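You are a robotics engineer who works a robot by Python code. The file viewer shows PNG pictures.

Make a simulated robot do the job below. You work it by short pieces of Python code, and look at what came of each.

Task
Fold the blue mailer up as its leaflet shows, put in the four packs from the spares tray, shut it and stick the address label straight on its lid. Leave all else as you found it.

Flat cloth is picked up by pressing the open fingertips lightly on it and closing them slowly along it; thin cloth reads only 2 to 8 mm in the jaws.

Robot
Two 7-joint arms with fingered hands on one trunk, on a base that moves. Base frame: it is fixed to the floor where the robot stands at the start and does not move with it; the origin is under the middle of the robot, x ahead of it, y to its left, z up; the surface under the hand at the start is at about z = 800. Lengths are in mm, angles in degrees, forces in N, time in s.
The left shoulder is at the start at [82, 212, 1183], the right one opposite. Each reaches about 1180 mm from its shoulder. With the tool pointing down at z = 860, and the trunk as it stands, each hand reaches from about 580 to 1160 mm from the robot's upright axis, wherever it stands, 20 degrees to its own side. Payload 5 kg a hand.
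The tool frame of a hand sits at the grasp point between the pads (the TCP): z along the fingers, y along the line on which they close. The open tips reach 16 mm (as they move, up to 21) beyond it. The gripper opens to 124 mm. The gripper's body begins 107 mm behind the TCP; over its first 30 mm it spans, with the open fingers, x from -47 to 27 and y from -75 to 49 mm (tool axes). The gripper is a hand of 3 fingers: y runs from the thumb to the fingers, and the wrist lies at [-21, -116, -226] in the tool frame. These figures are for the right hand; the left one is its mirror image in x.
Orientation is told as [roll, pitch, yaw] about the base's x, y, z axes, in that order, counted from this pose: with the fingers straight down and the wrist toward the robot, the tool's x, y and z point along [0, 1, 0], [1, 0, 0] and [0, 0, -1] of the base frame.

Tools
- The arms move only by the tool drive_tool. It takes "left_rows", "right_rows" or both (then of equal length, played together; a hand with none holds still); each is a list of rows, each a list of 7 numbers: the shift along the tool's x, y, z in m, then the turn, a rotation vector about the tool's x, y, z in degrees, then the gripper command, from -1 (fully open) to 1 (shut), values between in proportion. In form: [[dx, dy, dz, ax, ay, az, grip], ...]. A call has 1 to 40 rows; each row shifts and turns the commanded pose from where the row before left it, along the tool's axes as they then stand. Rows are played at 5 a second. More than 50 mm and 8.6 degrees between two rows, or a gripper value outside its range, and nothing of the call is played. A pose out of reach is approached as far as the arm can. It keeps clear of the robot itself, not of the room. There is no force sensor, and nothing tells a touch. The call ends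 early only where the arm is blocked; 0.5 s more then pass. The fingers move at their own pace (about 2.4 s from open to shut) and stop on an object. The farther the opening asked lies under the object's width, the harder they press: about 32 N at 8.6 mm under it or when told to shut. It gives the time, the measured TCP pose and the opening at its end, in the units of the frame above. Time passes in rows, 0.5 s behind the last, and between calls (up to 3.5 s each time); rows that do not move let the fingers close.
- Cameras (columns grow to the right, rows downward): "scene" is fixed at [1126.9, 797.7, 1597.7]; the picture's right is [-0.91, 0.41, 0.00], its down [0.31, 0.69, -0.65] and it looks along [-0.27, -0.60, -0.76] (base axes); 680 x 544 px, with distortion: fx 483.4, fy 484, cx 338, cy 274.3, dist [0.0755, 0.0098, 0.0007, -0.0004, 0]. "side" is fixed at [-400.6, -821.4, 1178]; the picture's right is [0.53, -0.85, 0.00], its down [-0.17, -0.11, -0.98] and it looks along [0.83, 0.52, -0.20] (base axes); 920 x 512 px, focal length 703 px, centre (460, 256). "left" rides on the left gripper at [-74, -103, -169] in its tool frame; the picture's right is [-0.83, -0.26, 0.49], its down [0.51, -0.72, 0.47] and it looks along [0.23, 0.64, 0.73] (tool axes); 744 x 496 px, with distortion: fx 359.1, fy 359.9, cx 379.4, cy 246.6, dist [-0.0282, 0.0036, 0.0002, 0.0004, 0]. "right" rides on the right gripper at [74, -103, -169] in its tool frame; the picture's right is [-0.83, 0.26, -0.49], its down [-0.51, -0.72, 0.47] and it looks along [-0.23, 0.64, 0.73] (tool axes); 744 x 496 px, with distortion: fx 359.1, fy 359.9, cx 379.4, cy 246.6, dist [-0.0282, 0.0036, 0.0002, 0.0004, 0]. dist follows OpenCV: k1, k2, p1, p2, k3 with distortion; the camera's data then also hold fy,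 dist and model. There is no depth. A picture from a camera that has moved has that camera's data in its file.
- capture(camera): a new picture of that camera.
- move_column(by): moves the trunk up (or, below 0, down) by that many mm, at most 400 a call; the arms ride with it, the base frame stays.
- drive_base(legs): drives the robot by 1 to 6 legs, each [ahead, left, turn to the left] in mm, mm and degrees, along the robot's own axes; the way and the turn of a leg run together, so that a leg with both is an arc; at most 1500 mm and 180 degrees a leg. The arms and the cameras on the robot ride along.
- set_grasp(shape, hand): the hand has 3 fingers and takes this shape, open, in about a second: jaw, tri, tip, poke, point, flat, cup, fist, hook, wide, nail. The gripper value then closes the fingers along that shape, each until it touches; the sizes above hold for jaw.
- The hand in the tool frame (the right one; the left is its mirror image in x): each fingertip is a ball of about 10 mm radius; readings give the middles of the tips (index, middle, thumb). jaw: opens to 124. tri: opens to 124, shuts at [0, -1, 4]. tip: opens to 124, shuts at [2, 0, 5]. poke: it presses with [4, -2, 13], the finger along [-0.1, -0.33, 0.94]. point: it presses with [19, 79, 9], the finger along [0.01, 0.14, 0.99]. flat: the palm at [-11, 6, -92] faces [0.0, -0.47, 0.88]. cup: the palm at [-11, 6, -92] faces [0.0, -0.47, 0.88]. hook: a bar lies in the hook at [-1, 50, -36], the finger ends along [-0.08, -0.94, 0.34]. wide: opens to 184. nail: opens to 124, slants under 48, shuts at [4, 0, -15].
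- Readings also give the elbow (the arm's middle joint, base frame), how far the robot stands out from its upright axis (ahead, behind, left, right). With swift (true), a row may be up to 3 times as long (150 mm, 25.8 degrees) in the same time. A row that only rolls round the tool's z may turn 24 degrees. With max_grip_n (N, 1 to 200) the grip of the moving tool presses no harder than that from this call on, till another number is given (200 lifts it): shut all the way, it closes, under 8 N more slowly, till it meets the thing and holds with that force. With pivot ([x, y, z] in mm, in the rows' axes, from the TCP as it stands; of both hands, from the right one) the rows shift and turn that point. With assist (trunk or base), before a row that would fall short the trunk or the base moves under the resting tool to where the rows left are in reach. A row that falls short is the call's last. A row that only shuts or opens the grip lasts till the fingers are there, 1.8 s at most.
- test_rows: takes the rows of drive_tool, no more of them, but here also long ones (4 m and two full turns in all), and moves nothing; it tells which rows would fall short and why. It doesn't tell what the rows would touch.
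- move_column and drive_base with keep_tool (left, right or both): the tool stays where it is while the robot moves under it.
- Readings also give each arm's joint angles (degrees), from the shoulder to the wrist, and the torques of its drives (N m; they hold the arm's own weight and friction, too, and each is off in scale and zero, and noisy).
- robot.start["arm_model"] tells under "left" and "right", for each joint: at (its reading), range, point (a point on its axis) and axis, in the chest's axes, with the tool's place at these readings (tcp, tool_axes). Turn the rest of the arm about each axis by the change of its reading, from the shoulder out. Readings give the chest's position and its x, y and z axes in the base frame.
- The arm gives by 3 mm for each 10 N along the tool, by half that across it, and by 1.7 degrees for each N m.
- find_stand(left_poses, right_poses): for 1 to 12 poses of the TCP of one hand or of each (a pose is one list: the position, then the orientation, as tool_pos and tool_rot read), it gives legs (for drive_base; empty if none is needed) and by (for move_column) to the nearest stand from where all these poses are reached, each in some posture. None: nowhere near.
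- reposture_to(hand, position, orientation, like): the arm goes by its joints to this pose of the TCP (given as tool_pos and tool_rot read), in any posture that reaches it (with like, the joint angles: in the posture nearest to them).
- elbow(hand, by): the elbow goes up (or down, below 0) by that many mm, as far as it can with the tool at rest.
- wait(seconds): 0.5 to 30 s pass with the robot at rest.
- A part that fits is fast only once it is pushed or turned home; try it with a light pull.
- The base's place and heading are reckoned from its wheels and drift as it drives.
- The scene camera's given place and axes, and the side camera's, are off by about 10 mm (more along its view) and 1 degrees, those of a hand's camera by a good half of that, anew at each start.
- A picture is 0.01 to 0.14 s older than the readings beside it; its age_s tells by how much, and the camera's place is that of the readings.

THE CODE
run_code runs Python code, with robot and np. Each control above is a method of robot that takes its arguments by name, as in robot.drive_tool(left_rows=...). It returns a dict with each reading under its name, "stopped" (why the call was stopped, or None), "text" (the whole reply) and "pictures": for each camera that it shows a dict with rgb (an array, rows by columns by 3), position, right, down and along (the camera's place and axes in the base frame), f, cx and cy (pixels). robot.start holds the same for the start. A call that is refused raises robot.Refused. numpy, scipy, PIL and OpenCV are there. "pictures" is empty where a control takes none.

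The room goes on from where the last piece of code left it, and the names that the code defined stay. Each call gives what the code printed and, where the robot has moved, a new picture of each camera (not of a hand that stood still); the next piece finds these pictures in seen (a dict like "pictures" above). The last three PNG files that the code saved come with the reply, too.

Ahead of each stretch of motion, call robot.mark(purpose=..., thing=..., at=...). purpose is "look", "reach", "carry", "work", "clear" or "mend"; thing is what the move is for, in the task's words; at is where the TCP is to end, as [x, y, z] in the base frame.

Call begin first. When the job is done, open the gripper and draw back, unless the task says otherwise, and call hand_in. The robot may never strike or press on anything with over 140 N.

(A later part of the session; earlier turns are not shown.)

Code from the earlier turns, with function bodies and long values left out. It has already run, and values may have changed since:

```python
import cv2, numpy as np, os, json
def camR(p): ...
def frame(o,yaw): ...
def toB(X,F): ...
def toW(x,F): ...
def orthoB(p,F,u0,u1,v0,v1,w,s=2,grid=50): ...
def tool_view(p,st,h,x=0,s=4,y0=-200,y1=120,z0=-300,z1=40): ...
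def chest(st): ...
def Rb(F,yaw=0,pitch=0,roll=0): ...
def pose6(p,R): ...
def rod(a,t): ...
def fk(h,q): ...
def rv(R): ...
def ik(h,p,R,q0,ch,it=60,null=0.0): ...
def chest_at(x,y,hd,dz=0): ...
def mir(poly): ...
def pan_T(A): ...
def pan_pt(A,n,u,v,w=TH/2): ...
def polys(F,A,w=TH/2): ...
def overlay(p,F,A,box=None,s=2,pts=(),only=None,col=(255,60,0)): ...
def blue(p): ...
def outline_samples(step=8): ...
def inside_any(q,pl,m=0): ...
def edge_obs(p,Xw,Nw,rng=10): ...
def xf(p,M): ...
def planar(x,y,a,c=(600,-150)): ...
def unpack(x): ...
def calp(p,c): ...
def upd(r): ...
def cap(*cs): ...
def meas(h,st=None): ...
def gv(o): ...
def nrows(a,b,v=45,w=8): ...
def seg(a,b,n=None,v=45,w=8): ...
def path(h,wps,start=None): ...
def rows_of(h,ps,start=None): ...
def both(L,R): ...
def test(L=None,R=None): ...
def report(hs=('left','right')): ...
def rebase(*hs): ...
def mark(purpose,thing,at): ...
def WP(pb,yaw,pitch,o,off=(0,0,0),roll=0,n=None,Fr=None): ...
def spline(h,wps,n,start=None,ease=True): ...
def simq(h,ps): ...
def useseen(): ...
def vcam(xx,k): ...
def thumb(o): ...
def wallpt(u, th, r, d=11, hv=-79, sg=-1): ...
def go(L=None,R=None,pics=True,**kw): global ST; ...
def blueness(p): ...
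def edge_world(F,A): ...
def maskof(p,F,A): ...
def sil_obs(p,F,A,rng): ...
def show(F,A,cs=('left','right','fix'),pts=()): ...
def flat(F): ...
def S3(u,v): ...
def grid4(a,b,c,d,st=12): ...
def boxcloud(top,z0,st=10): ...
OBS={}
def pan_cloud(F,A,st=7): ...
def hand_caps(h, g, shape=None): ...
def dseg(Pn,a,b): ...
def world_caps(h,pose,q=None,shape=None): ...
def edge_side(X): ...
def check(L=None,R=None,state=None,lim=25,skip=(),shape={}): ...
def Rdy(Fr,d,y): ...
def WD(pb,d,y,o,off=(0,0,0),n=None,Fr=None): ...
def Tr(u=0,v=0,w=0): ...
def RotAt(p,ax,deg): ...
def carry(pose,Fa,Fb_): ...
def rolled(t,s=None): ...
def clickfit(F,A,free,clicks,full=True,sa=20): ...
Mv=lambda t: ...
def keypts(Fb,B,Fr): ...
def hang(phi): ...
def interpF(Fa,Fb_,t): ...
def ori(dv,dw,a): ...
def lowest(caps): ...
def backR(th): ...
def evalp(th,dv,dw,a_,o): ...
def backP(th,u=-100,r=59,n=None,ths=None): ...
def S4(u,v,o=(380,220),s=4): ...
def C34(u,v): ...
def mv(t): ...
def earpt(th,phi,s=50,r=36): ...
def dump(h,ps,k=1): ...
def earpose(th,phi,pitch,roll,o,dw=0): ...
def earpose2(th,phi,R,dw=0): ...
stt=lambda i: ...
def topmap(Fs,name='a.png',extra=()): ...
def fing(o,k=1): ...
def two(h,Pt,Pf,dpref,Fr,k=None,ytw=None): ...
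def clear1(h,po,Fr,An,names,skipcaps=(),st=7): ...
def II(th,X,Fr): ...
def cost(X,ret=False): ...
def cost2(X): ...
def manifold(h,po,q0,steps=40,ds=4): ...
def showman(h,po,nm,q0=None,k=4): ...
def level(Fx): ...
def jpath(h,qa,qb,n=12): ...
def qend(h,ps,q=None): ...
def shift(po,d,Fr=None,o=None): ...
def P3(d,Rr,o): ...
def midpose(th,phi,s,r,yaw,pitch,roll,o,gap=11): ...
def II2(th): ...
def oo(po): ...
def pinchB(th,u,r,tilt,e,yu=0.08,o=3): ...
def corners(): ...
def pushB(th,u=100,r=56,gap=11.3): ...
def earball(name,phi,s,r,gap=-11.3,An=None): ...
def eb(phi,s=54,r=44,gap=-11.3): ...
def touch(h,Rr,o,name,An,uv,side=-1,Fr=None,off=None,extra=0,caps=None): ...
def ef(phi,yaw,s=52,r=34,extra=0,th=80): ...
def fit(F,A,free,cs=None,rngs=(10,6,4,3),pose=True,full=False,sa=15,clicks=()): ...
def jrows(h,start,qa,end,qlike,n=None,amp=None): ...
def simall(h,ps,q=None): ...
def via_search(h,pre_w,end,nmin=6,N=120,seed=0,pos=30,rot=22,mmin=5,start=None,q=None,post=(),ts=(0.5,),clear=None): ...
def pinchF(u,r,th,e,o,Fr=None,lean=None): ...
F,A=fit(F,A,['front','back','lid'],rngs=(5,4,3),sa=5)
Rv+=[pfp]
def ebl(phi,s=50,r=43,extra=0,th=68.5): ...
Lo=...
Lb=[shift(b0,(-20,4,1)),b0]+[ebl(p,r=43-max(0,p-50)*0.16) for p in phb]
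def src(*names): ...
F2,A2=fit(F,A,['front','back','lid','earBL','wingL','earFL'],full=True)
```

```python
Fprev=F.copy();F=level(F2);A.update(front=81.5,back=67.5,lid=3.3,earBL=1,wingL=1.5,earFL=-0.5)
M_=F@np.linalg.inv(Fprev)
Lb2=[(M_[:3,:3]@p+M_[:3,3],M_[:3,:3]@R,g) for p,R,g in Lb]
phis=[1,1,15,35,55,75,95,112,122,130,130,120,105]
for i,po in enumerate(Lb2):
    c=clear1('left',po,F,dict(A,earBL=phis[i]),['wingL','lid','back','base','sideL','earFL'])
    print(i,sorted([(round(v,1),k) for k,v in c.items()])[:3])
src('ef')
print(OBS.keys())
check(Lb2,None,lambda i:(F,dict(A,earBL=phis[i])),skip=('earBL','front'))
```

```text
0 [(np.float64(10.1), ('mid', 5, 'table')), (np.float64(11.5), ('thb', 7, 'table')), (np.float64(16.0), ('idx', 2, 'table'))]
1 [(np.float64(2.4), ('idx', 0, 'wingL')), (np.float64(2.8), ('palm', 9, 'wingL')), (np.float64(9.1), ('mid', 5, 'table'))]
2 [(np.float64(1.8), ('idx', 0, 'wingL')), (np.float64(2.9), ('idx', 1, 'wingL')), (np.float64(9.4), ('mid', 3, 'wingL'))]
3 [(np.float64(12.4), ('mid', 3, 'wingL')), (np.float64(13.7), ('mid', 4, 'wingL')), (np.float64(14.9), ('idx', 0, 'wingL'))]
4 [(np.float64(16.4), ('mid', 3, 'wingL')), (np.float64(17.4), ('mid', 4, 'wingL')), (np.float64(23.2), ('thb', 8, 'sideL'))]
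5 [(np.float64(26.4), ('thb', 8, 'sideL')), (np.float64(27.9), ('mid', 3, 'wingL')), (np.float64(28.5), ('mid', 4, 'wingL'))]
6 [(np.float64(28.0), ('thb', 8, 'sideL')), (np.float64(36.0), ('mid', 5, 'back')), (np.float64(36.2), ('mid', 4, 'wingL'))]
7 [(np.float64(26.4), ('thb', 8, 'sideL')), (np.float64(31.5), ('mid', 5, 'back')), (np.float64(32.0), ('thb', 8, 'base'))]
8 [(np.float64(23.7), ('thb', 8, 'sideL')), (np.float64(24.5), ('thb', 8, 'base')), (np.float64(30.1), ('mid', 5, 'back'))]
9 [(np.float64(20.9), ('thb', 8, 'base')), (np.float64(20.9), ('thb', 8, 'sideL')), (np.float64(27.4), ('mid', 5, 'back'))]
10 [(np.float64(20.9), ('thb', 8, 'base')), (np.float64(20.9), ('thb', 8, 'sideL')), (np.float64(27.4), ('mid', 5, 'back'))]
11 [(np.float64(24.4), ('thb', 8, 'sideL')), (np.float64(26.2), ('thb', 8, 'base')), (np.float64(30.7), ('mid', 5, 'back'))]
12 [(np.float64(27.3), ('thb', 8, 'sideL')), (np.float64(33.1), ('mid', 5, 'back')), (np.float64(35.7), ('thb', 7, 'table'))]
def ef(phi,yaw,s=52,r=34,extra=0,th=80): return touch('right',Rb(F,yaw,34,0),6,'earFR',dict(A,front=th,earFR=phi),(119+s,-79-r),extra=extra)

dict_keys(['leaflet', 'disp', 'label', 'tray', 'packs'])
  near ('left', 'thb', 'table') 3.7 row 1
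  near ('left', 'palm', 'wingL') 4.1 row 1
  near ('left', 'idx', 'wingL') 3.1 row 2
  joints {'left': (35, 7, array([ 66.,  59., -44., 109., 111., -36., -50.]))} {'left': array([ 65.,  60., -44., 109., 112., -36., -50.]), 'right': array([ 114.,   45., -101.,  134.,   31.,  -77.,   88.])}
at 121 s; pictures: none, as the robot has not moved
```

```python
def efl(phi,s=52,r=36,extra=0,th=81.5,yaw=None):
    return touch('left',Rb(F,-(48+0.2*phi) if yaw is None else yaw,34,0),6,'earFL',dict(A,front=th,earFL=phi),(-119-s,-79-r),extra=extra)
ph=[0,20,40,60,80,100,118,133]
E=[efl(p) for p in ph]
dump(0,E)
for p,po in zip(ph,E):
    c=clear1('left',po,F,dict(A,earFL=p,earBL=85),['front','base','sideL','earBL','spineL','innerL'])
    print(p,sorted([(round(v,1),k) for k,v in c.items()])[:3])
q0=simall('left',Lb2)[0]
w=[WP((-185,18,54),-72,33,6),WP((-226,-45,50),-60,34,6),WP((-226,-100,42),-52,34,6),shift(E[0],(-18,-10,0))]
Lm=spline('left',w,8,start=Lb2[-1]);dump(0,Lm)
check(Lb2[-1:]+Lm,None,(F,dict(A,earBL=90)),skip=())
```

```text
0 [-178.1 -122.    29.4] d [ 42.  37. -83.] y [62. 55. 56.] g 0.9
1 [-184.  -100.1   32.6] d [ 44.  34. -83.] y [65. 51. 56.] g 0.9
2 [-180.9  -77.5   35.9] d [ 46.  31. -83.] y [69. 46. 56.] g 0.9
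3 [-169.1  -58.    38.7] d [ 48.  28. -83.] y [72. 41. 56.] g 0.9
4 [-157.1  -46.    40.4] d [ 50.  25. -83.] y [75. 36. 56.] g 0.9
5 [-141.2  -38.4   41.5] d [ 52.  21. -83.] y [77. 31. 56.] g 0.9
6 [-125.   -36.4   41.7] d [ 53.  18. -83.] y [79. 26. 56.] g 0.9
7 [-111.2  -38.7   41.2] d [ 54.  15. -83.] y [80. 22. 56.] g 0.9
0 [(np.float64(13.1), ('thb', 7, 'table')), (np.float64(20.8), ('idx', 2, 'table')), (np.float64(20.8), ('mid', 5, 'table'))]
20 [(np.float64(16.3), ('thb', 7, 'table')), (np.float64(22.5), ('thb', 8, 'sideL')), (np.float64(24.0), ('idx', 2, 'table'))]
40 [(np.float64(12.6), ('thb', 8, 'sideL')), (np.float64(14.4), ('thb', 8, 'spineL')), (np.float64(16.9), ('thb', 8, 'innerL'))]
60 [(np.float64(15.3), ('thb', 8, 'sideL')), (np.float64(20.4), ('thb', 8, 'spineL')), (np.float64(22.4), ('thb', 7, 'table'))]
80 [(np.float64(16.9), ('thb', 8, 'sideL')), (np.float64(24.1), ('thb', 7, 'table')), (np.float64(24.4), ('thb', 7, 'sideL'))]
100 [(np.float64(18.1), ('thb', 8, 'sideL')), (np.float64(23.0), ('mid', 5, 'earBL')), (np.float64(25.2), ('thb', 7, 'table'))]
118 [(np.float64(18.2), ('thb', 8, 'sideL')), (np.float64(20.3), ('thb', 8, 'base')), (np.float64(21.1), ('mid', 5, 'earBL'))]
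133 [(np.float64(17.7), ('thb', 8, 'base')), (np.float64(17.7), ('thb', 8, 'sideL')), (np.float64(24.9), ('thb', 7, 'table'))]
0 [-162.6   28.8   52.7] d [ 51.  14. -85.] y [81. 25. 53.] g 0.9
1 [-185.8   17.6   54. ] d [ 52.  17. -84.] y [80. 26. 54.] g 0.9
2 [-207.9   -4.1   53.1] d [ 51.  22. -83.] y [77. 33. 55.] g 0.9
3 [-223.4  -35.8   50.8] d [ 49.  26. -83.] y [73. 39. 56.] g 0.9
4 [-229.3  -67.3   47.5] d [ 47.  31. -83.] y [69. 46. 56.] g 0.9
5 [-226.5  -98.5   42.3] d [ 44.  34. -83.] y [66. 51. 56.] g 0.9
6 [-213.1 -119.1   35.9] d [ 43.  36. -83.] y [63. 54. 56.] g 0.9
7 [-196.1 -132.    29.4] d [ 42.  37. -83.] y [62. 55. 56.] g 0.9
  near ('left', 'idx', 'earBL') -5.9 row 0
  near ('left', 'mid', 'earBL') 0.5 row 0
  near ('right', 'idx', 'front') -1.1 row 0
  near ('right', 'mid', 'front') -0.4 row 0
  near ('right', 'thb', 'front') 2.5 row 0
  joints {'left': (3, 8, array([ 66.,  85., -73., 141., 147.,  22., -83.]))} {'left': array([ 66.,  85., -73., 141., 147.,  22., -83.]), 'right': array([ 114.,   45., -101.,  134.,   31.,  -77.,   88.])}
at 121 s; pictures: none, as the robot has not moved
```

```python
print([j['range'] for j in robot.start['arm_model']['left']['joints']] if 'joints' in robot.start['arm_model']['left'] else robot.start['arm_model']['left'])
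q0=simall('left',Lb2)[0]
def efl(phi,s=52,r=36,extra=0,th=81.5,yaw=-48,pit=34,roll=0):
    return touch('left',Rb(F,yaw,pit,roll),6,'earFL',dict(A,front=th,earFL=phi),(-119-s,-79-r),extra=extra)
for y0,y1,p0_,p1_ in[(-48,-75,34,34),(-40,-72,34,34),(-35,-70,25,30),(-48,-75,22,28),(-55,-75,20,25),(-30,-70,34,34),(-45,-70,42,38)]:
    E=[efl(p,yaw=y0+(y1-y0)*p/133,pit=p0_+(p1_-p0_)*p/133) for p in (0,40,80,133)]
    w=[WP((-185,18,54),-72,33,6),WP((-226,-45,50),(y0-72)/2,(33+p0_)/2,6),WP((-226,-100,42),y0-4,p0_,6),shift(E[0],(-18,-10,0))]
    ps=spline('left',w,8,start=Lb2[-1]);ps+=spline('left',E,9,start=ps[-1])
    q,e,m,dq,Q=simall('left',ps,q0);print(y0,y1,p0_,p1_,len(ps),round(e,1),round(m),round(dq),np.round(Q[7]),np.round(q))
```

```text
{'at': [109.66, 16.59, -57.28, 91.51, 43.4, -101.42, 56.12], 'range': [[-66.0, 170.0], [-23.0, 147.0], [-147.0, 147.0], [2.0, 144.0], [-164.0, 164.0], [-115.0, 115.0], [-172.0, 172.0]], 'point': [[20.0, 127.9, 0.0], [20.0, 211.7, 0.0], [149.5, 252.7, 46.3], [453.4, 319.3, 175.4], [488.7, 213.9, 269.7], [494.9, -30.4, 444.2], [545.9, -30.4, 423.6]], 'axis': [[0.0, -1.0, 0.0], [-0.3364, 0.0, 0.9417], [-0.9025, -0.2855, -0.3224], [0.4283, -0.5181, -0.7404], [-0.0206, 0.8135, -0.5812], [-0.3096, -0.5579, -0.77], [-0.9277, -0.0003, 0.3732]], 'slides': [False, False, False, False, False, False, False], 'tcp': [710.5, -51.7, 310.8], 'tool_axes': [[-0.0005, 1.0, -0.0004], [0.8564, 0.0006, 0.5163], [0.5163, -0.0001, -0.8564]]}
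-48 -75 34 34 17 0.3 0 25 [ 74.  86. -82. 141. 146.  23. -82.] [ 108.   69. -103.  120.  163.  -10.  -94.]
-40 -72 34 34 17 0.4 0 46 [ 68.  84. -77. 144. 150.  34. -86.] [ 107.   70. -103.  121.  164.   -6.  -94.]
-35 -70 25 30 17 41.9 0 45 [ 26.  72. -26. 144.   6. -44.  58.] [ 77.  68. -65. 123.  90. -18. -24.]
-48 -75 22 28 17 0.2 1 36 [ 44.  82. -42. 143.  20. -29.  49.] [ 75.  67. -61. 120. 100. -25. -36.]
-55 -75 20 25 17 0.2 3 22 [ 52.  83. -47. 141.  39. -25.  31.] [ 73.  65. -56. 121.  94. -31. -30.]
-30 -70 34 34 17 38.9 0 57 [  7.  44.  -5. 144.   9. -42.  30.] [ 71.  68. -61. 122.  99. -15. -36.]
-45 -70 42 38 17 0.1 2 20 [ 11.  76. -20. 140. 134.  20. -81.] [ 89.  71. -85. 121. 160.  -6. -95.]
at 121 s; pictures: none, as the robot has not moved
```

```python
for y0,y1,p0_,p1_,r0 in[(-62,-75,30,30,0),(-70,-78,28,30,0),(-75,-80,22,25,0),(-65,-75,20,25,0),(-70,-78,28,28,-12),(-70,-78,28,28,12),(-80,-82,30,30,0)]:
    E=[efl(p,yaw=y0+(y1-y0)*p/133,pit=p0_+(p1_-p0_)*p/133,roll=r0*(1-p/133)) for p in (0,40,80,133)]
    w=[WP((-185,18,54),-75,31,6),WP((-226,-45,50),(y0-75)/2,(31+p0_)/2,6,roll=r0/2),WP((-226,-100,42),y0,p0_,6,roll=r0),shift(E[0],(-18,-10,0))]
    ps=spline('left',w,8,start=Lb2[-1]);ps+=spline('left',E,9,start=ps[-1])
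    q,e,m,dq,Q=simall('left',ps,q0);print(y0,y1,p0_,p1_,r0,len(ps),round(e,1),round(m),round(dq),np.round(Q[7]),np.round(q),np.round(np.array(Q)[:,5]))
```

```text
-62 -75 30 30 0 17 0.2 8 29 [ 41.  84. -41. 136.  56.  -6.   7.] [ 70.  66. -55. 120. 102. -26. -39.] [-36. -36. -32. -25. -16.  -7.  -4.  -6.  -9. -10. -10. -13. -17. -20. -23. -25. -26.]
-70 -78 28 30 0 17 0.2 11 10 [ 46.  83. -43. 133. 109. -14. -47.] [ 62.  62. -45. 118. 103. -33. -43.] [-36. -36. -34. -30. -25. -19. -16. -14. -15. -17. -20. -24. -28. -30. -32. -33. -33.]
-75 -80 22 25 0 17 0.2 12 6 [ 53.  81. -44. 132. 102. -25. -40.] [ 66.  61. -46. 118.  99. -40. -39.] [-36. -36. -36. -34. -31. -29. -26. -25. -27. -28. -31. -33. -36. -38. -39. -39. -40.]
-65 -75 20 25 0 17 0.2 7 18 [ 56.  83. -49. 137.  70. -22.  -4.] [ 67.  63. -50. 121.  92. -34. -29.] [-36. -36. -33. -29. -24. -22. -21. -22. -24. -25. -25. -27. -29. -31. -32. -33. -34.]
-70 -78 28 28 -12 17 0.2 15 6 [ 45.  81. -40. 129. 124. -21. -51.] [ 64.  62. -47. 119. 101. -34. -40.] [-36. -36. -35. -33. -30. -26. -23. -21. -21. -22. -26. -29. -31. -33. -34. -34. -34.]
-70 -78 28 28 12 17 0.3 8 21 [ 47.  84. -45. 136.  74.  -9. -24.] [ 66.  63. -49. 119. 102. -33. -40.] [-36. -36. -33. -27. -20. -12.  -8.  -9. -12. -14. -15. -19. -24. -27. -30. -32. -33.]
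-80 -82 30 30 0 17 0.3 17 5 [ 42.  79. -34. 127. 128. -27. -70.] [ 63.  61. -45. 116. 109. -37. -50.] [-36. -36. -37. -36. -34. -32. -29. -27. -28. -29. -32. -34. -36. -37. -38. -38. -37.]
at 121 s; pictures: none, as the robot has not moved
```

```python
mark('work','blue mailer: fold the left back ear in',Lb2[9][0])
Lb3=Lb2+[Lm[0]]
go(Lb3,None)
```

```text
t 124.6
left B [-162.6   24.4   52.2] err [-0.  -4.4 -0.5] rot [ 0.3  0.1 -0.4] open 5.4 q [60.6, 62.9, -40.4, 110.7, 114.3, -34.6, -53.0] elbow [-679. -343.  190.]
   tips [[-147.6, 20.7, 55.1], [-154.6, 41.6, 54.5], [-172.3, 20.9, 41.1]] tool [[-7.8, 12.8, 4.7], [14.2, 11.9, 4.6], [-0.5, -14.6, 4.0]] tq [24.13, 17.57, 15.31, 2.54, 1.37, 1.31, -0.78]
right B [ 48.6 -83.9  38. ] err [-1.5  1.1  2.3] rot [ 0.1  0.3 -0.1] open 0.0 q [113.3, 44.8, -101.5, 133.2, 30.4, -76.7, 88.4] elbow [ 493. -336.  323.]
   tips [[39.8, -80.0, 33.7], [63.3, -78.8, 33.9], [48.2, -95.9, 34.1]] tool [[8.7, 3.4, 4.7], [-14.8, 4.6, 4.5], [0.4, -12.3, 2.6]] tq [26.84, 1.53, 11.41, 3.86, 0.14, -0.17, 0.15]
at 125 s; pictures: scene, left, side
```

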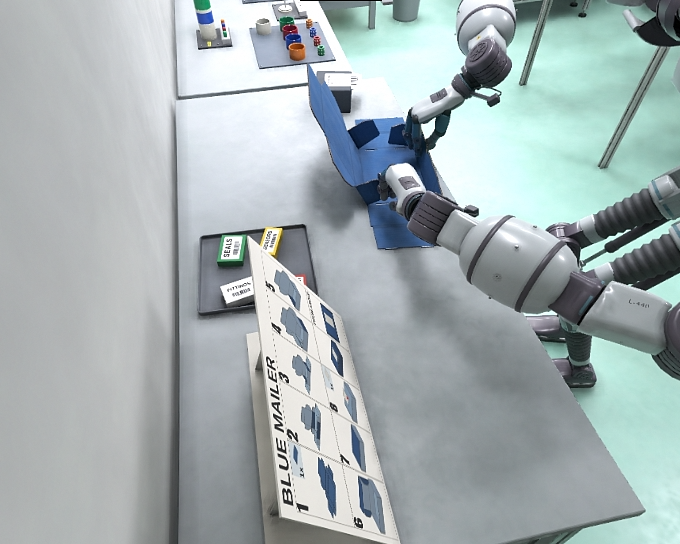

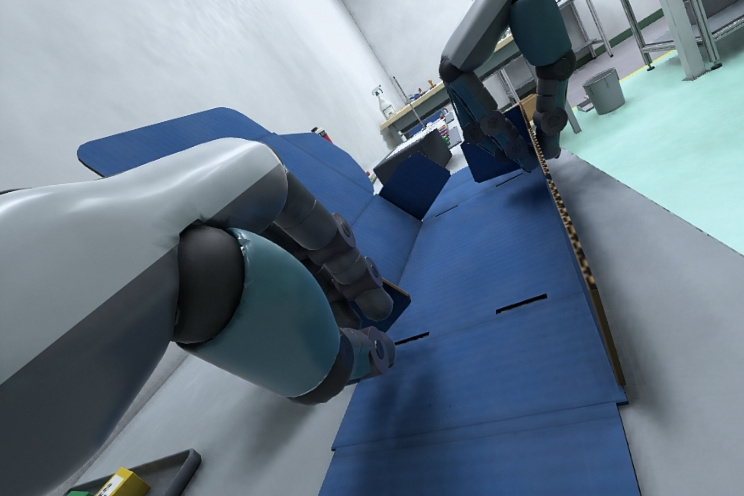

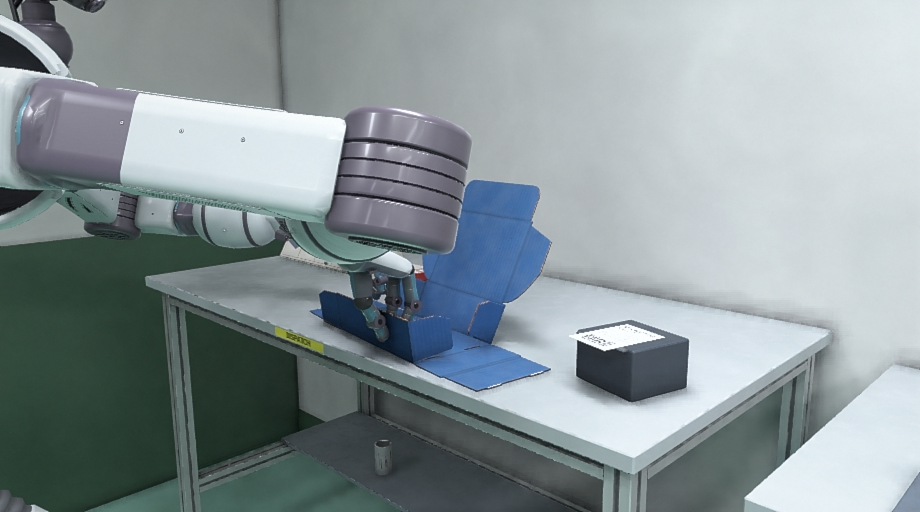

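```python
useseen();cap('right')
F2,A2=fit(F,dict(A,back=58,earBL=80),['front','back','lid','earBL','wingL','earFL','earBR'],full=True,rngs=(16,10,6,4,3))
show(F2,A2)
print(toB(F2[:3,3],F))
```

```text
fit shift [ 1.3 -2.5 -1.1 -0.  -0.3  0.5] {'front': (83.3, 32), 'back': (62.0, 8), 'lid': (2.3, 11), 'earBL': (80.4, 1), 'wingL': (3.2, 15), 'earFL': (-0.7, 20), 'earBR': (74.5, 18)} n [126, 139, 62, 33] mad 0.51
[ 1.3 -2.5 -1.1]
at 125 s; pictures: a.png, b.png, c.png
```

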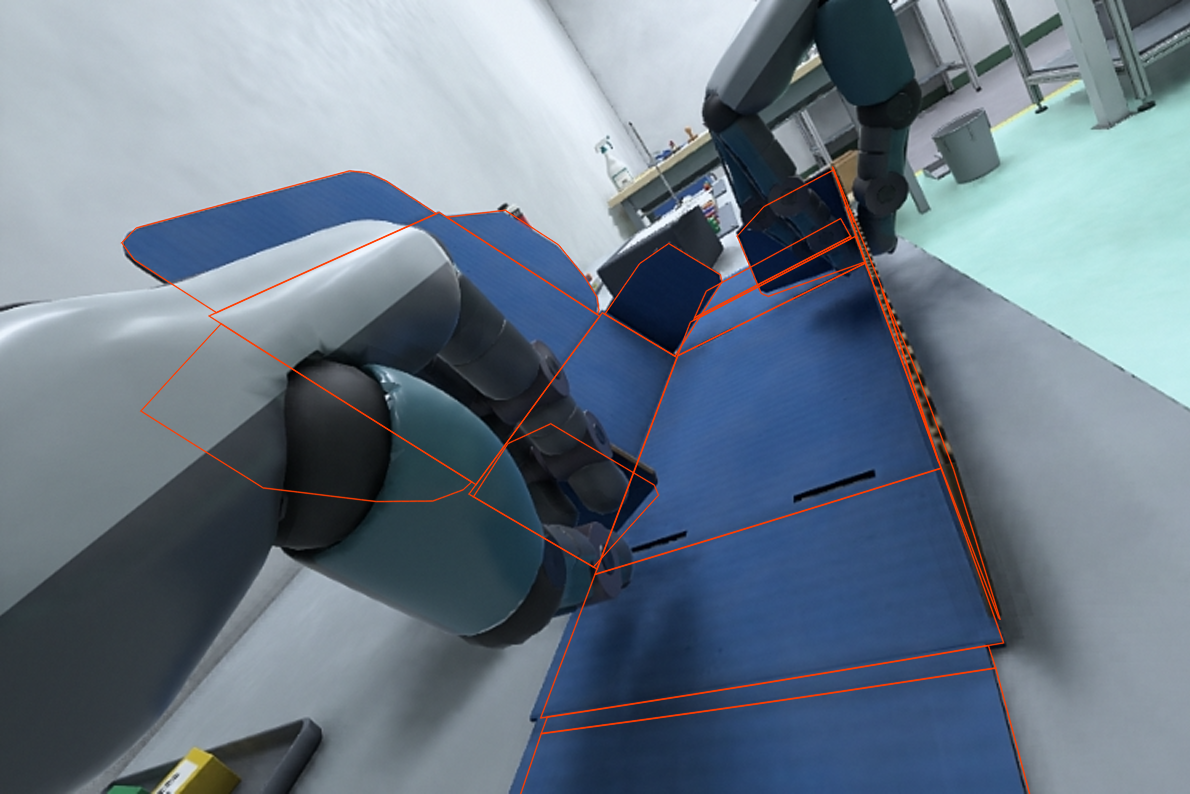

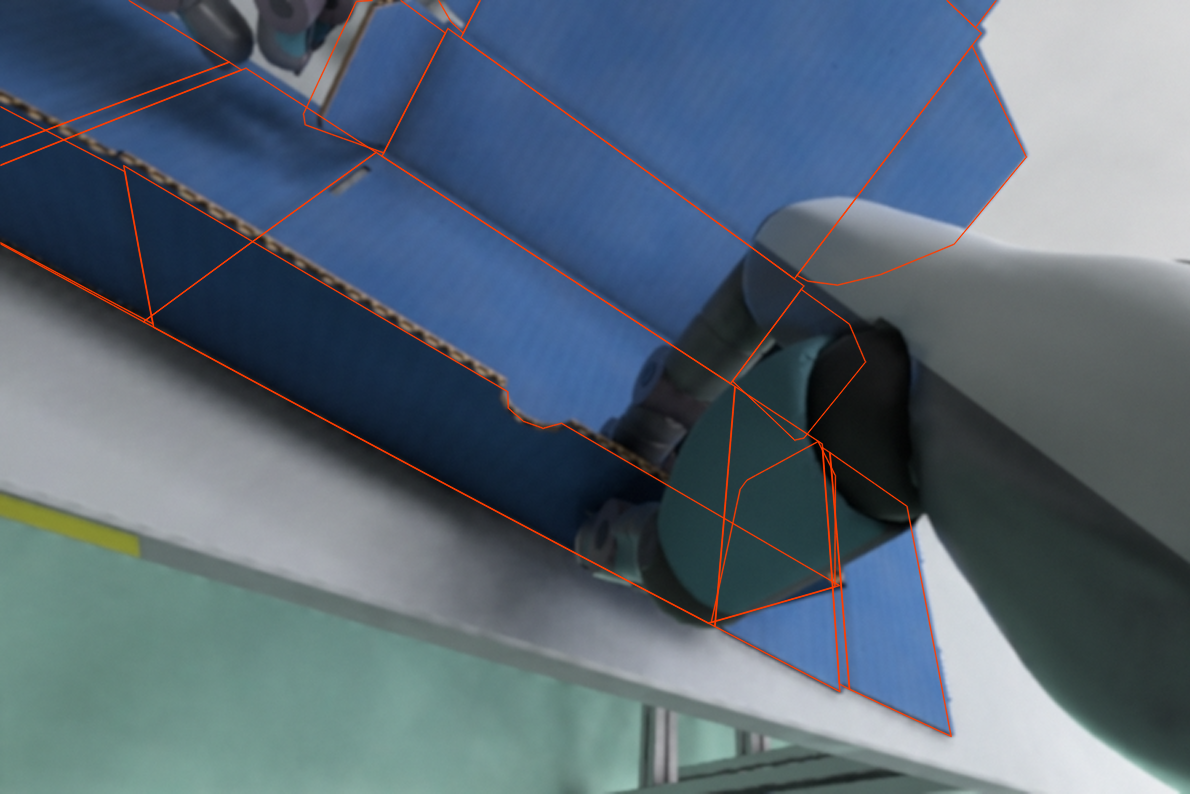

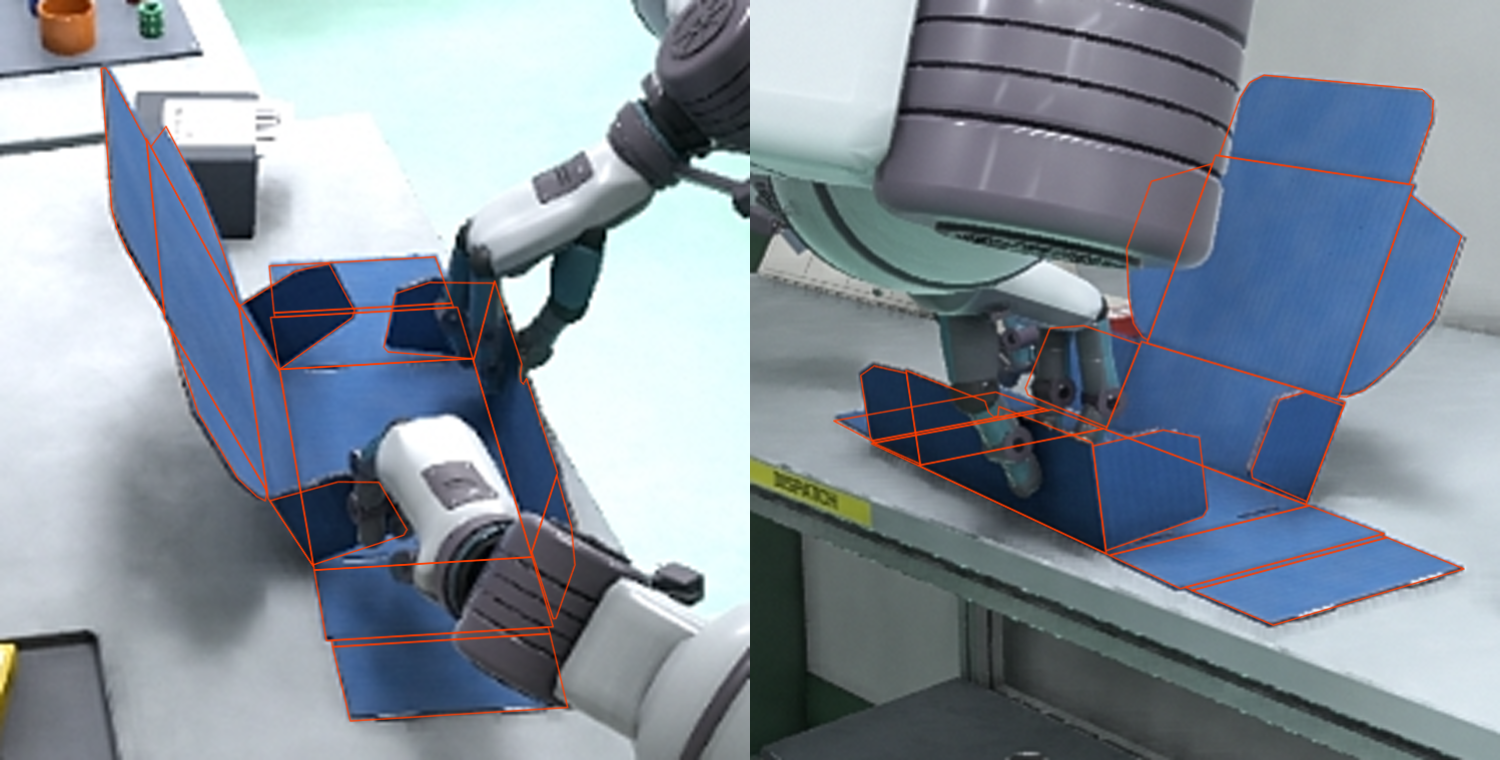

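```python
Fk=F.copy()
F=level(interpF(F,F2,0.8)) if 'interpF' in globals() else level(F2)
A.update(front=82.5,back=62,lid=2.5,earBL=86,earBR=76,wingL=2.5,earFL=-0.5)
y0,y1,p0_,p1_,r0=-74,-80,26,28,-8
ph=[0,20,40,60,80,100,118,134]
E=[efl(p,yaw=y0+(y1-y0)*p/133,pit=p0_+(p1_-p0_)*p/133,roll=r0*(1-p/133),th=82.5,r=38) for p in ph]
dump(0,E)
for p,po in zip(ph,E):
    c=clear1('left',po,F,dict(A,earFL=p),['front','base','sideL','earBL','spineL','innerL','earFL'])
    print(p,sorted([(round(float(v),1),k) for k,v in c.items()])[:4])
w=[WP((-198,-2,54),-76,30,6),WP((-226,-50,50),-75,28,6,roll=r0/2),WP((-228,-104,42),y0,p0_,6,roll=r0),shift(E[0],(-16,-12,0))]
Lm=spline('left',w,6);dump(0,Lm)
check(Lm,None,(F,A),skip=('front',))
```

```text
0 [-182.6 -125.    33.3] d [ 46.   0. -89.] y [85. 31. 43.] g 0.9
1 [-190.4 -103.    36.1] d [ 46.   1. -89.] y [85. 28. 44.] g 0.9
2 [-188.5  -78.9   39.1] d [ 46.   3. -89.] y [86. 26. 45.] g 0.9
3 [-176.9  -57.6   41.7] d [ 46.   4. -89.] y [86. 24. 45.] g 0.9
4 [-158.6  -43.    43.4] d [ 46.   5. -89.] y [86. 22. 46.] g 0.9
5 [-143.   -35.9   44.2] d [ 46.   6. -89.] y [87. 19. 46.] g 0.9
6 [-126.9  -34.    44.3] d [ 46.   7. -88.] y [87. 17. 47.] g 0.9
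7 [-112.   -36.7   43.8] d [ 46.   8. -88.] y [87. 15. 47.] g 0.9
0 [(-0.2, ('mid', 4, 'earFL')), (5.5, ('mid', 5, 'earFL')), (7.3, ('mid', 3, 'earFL')), (20.6, ('mid', 5, 'table'))]
20 [(-0.3, ('mid', 4, 'earFL')), (3.6, ('mid', 5, 'earFL')), (10.3, ('mid', 3, 'earFL')), (19.1, ('idx', 1, 'earFL'))]
40 [(-0.3, ('mid', 4, 'earFL')), (2.1, ('mid', 5, 'earFL')), (13.3, ('idx', 1, 'earFL')), (14.0, ('mid', 3, 'earFL'))]
60 [(-0.1, ('mid', 4, 'earFL')), (1.8, ('mid', 5, 'earFL')), (6.5, ('idx', 1, 'earFL')), (8.6, ('idx', 2, 'earFL'))]
80 [(-0.1, ('idx', 1, 'earFL')), (0.8, ('mid', 4, 'earFL')), (2.0, ('idx', 2, 'earFL')), (2.3, ('mid', 5, 'earFL'))]
100 [(-0.0, ('idx', 1, 'earFL')), (1.6, ('idx', 2, 'earFL')), (8.6, ('mid', 4, 'earFL')), (10.1, ('mid', 5, 'earFL'))]
118 [(0.2, ('idx', 1, 'earFL')), (1.6, ('idx', 2, 'earFL')), (14.9, ('mid', 4, 'earFL')), (16.4, ('mid', 5, 'earFL'))]
134 [(0.3, ('idx', 1, 'earFL')), (1.8, ('idx', 2, 'earFL')), (17.1, ('idx', 0, 'earFL')), (19.5, ('mid', 4, 'earFL'))]
0 [-183.5   14.2   53.8] d [ 50.  13. -86.] y [83. 23. 51.] g 0.9
1 [-206.3  -12.7   53.7] d [ 48.  11. -87.] y [84. 22. 49.] g 0.9
2 [-225.5  -48.    50.2] d [ 47.   6. -88.] y [84. 26. 47.] g 0.9
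3 [-230.9  -88.    44.8] d [ 46.   2. -89.] y [85. 29. 45.] g 0.9
4 [-219.4 -118.9   38.7] d [ 46.   0. -89.] y [85. 31. 43.] g 0.9
5 [-198.6 -137.    33.3] d [ 46.   0. -89.] y [85. 31. 43.] g 0.9
  near ('left', 'mid', 'earFL') 3.9 row 4
  joints {'left': (15, 5, array([ 46.,  80., -40., 129., 117., -24., -49.]))} {'left': array([ 46.,  80., -40., 129., 117., -24., -49.]), 'right': array([ 113.,   45., -102.,  133.,   30.,  -77.,   88.])}
at 125 s; pictures: none, as the robot has not moved
```

```python
w=[WP((-200,-2,54),-76,30,6),WP((-230,-50,50),-75,28,6,roll=r0/2),WP((-232,-106,42),y0,p0_,6,roll=r0),shift(E[0],(-16,-12,0))]
Lm=spline('left',w,6)
Lw=spline('left',[shift(E[0],(0,-2,0))]+E[1:],9,start=Lm[-1]);Lw+=[Lw[-1]]
Lr=spline('left',[E[5],shift(E[4],(-14,0,2))],3,start=Lw[-1])
q,e,m,dq,Q=simall('left',Lm+Lw+Lr);print(len(Lm+Lw+Lr),np.round(q),e,m,dq)
mark('work','blue mailer: fold the left front ear in',Lw[-1][0])
go(Lm+Lw+Lr,None)
```

```text
19 [ 57.  68. -40. 118. 112. -37. -48.] 0.27262174129579514 14.724214906687138 8.220446748223452
t 129.0
left B [-173.2  -46.    44.9] err [-0.5 -3.  -0.5] rot [ 0.2 -0.1 -0.3] open 5.9 q [57.0, 68.4, -40.3, 118.6, 112.5, -36.1, -48.9] elbow [-706. -361.  218.]
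   tips [[-158.1, -52.2, 46.8], [-164.4, -28.2, 46.0], [-183.8, -49.4, 34.7]] tool [[-9.3, 12.6, 4.9], [15.5, 11.8, 3.9], [-0.5, -14.6, 4.0]] tq [21.79, 18.74, 14.43, 1.95, 1.27, 1.36, -0.79]
right B [ 46.6 -82.2  38. ] err [-1.9  1.1  2.3] rot [ 0.2  0.3 -0.1] open 0.0 q [113.2, 44.7, -101.5, 133.2, 30.3, -76.6, 88.4] elbow [ 490. -337.  323.]
   tips [[37.9, -78.3, 33.7], [65.0, -76.8, 35.0], [46.1, -94.2, 34.1]] tool [[8.7, 3.4, 4.7], [-18.4, 5.2, 3.5], [0.4, -12.3, 2.6]] tq [26.47, 1.41, 11.15, 3.79, 0.2, -0.18, 0.12]
at 129 s; pictures: scene, left, side
```

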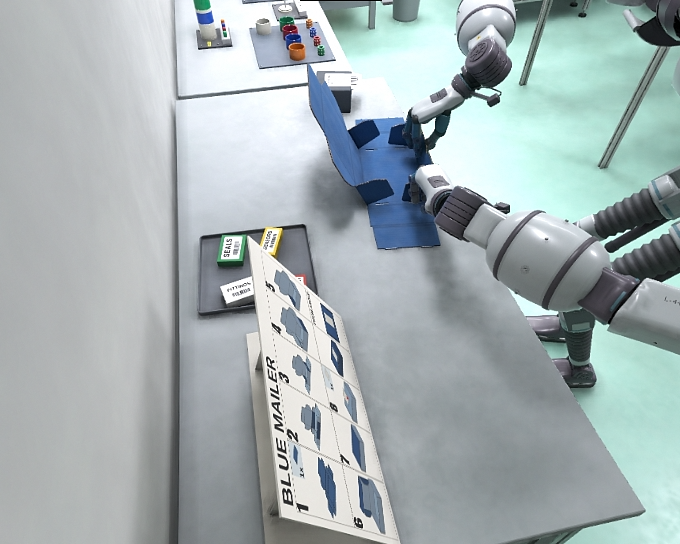

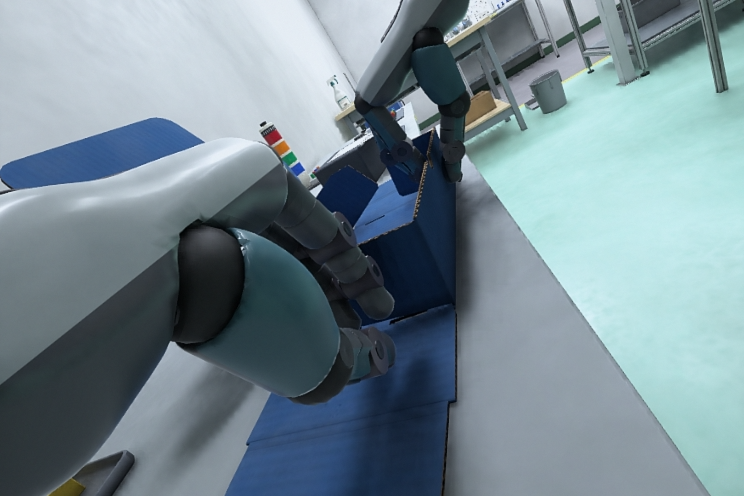

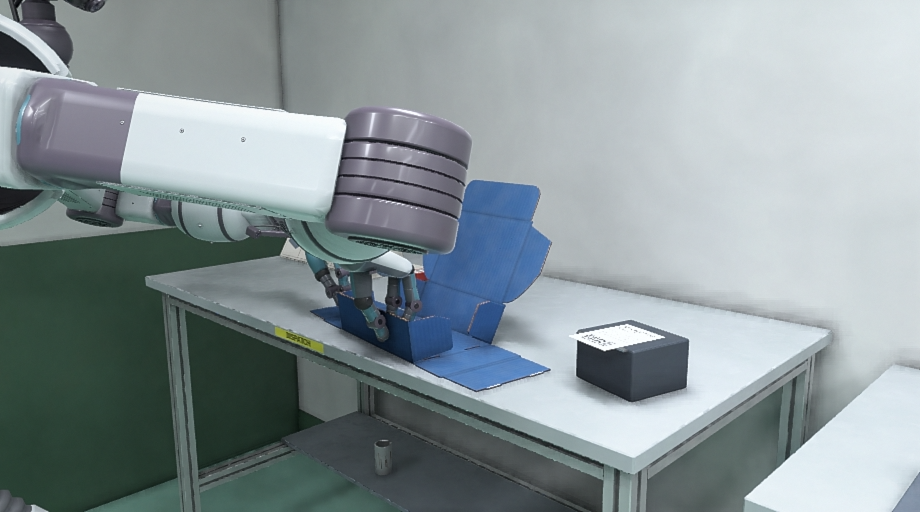

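```python
useseen();cap('right')
F2,A2=fit(F,dict(A,earFL=86),['front','back','lid','earBL','earFL','earBR','earFR'],full=False)
show(F2,A2)
print(toB(F2[:3,3],F))
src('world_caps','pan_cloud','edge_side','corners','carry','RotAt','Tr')
import glob;print(glob.glob('*.png'))
```

```text
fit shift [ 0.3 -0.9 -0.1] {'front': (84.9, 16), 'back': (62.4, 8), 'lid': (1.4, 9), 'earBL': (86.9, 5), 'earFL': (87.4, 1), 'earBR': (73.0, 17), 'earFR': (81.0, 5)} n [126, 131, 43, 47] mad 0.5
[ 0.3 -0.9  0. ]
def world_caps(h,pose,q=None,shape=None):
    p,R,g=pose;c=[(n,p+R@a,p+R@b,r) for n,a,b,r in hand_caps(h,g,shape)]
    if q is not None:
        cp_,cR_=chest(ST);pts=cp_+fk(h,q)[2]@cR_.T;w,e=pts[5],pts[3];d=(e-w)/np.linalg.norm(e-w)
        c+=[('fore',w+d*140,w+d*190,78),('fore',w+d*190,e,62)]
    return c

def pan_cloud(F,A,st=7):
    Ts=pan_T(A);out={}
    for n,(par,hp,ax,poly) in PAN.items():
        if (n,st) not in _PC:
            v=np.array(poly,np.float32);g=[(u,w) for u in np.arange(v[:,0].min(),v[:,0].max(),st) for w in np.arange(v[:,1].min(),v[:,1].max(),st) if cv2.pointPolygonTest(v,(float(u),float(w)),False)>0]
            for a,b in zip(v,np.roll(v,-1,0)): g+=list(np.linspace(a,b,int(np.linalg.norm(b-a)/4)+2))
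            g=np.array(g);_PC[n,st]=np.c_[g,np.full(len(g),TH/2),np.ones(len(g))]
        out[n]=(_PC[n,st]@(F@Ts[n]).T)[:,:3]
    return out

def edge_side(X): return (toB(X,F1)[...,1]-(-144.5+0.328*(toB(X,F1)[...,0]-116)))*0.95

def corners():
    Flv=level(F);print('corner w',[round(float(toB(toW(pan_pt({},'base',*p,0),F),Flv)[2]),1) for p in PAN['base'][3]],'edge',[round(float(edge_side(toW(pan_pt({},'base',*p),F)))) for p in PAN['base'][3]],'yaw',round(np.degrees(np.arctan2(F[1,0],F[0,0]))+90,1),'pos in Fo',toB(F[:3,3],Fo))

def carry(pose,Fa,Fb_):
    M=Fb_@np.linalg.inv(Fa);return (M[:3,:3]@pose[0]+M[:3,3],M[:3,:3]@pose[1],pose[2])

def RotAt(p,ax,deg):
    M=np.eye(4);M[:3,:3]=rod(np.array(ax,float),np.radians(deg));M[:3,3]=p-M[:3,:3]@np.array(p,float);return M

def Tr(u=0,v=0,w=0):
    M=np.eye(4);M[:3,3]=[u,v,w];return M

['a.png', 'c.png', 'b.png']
at 129 s; pictures: a.png, b.png, c.png
```

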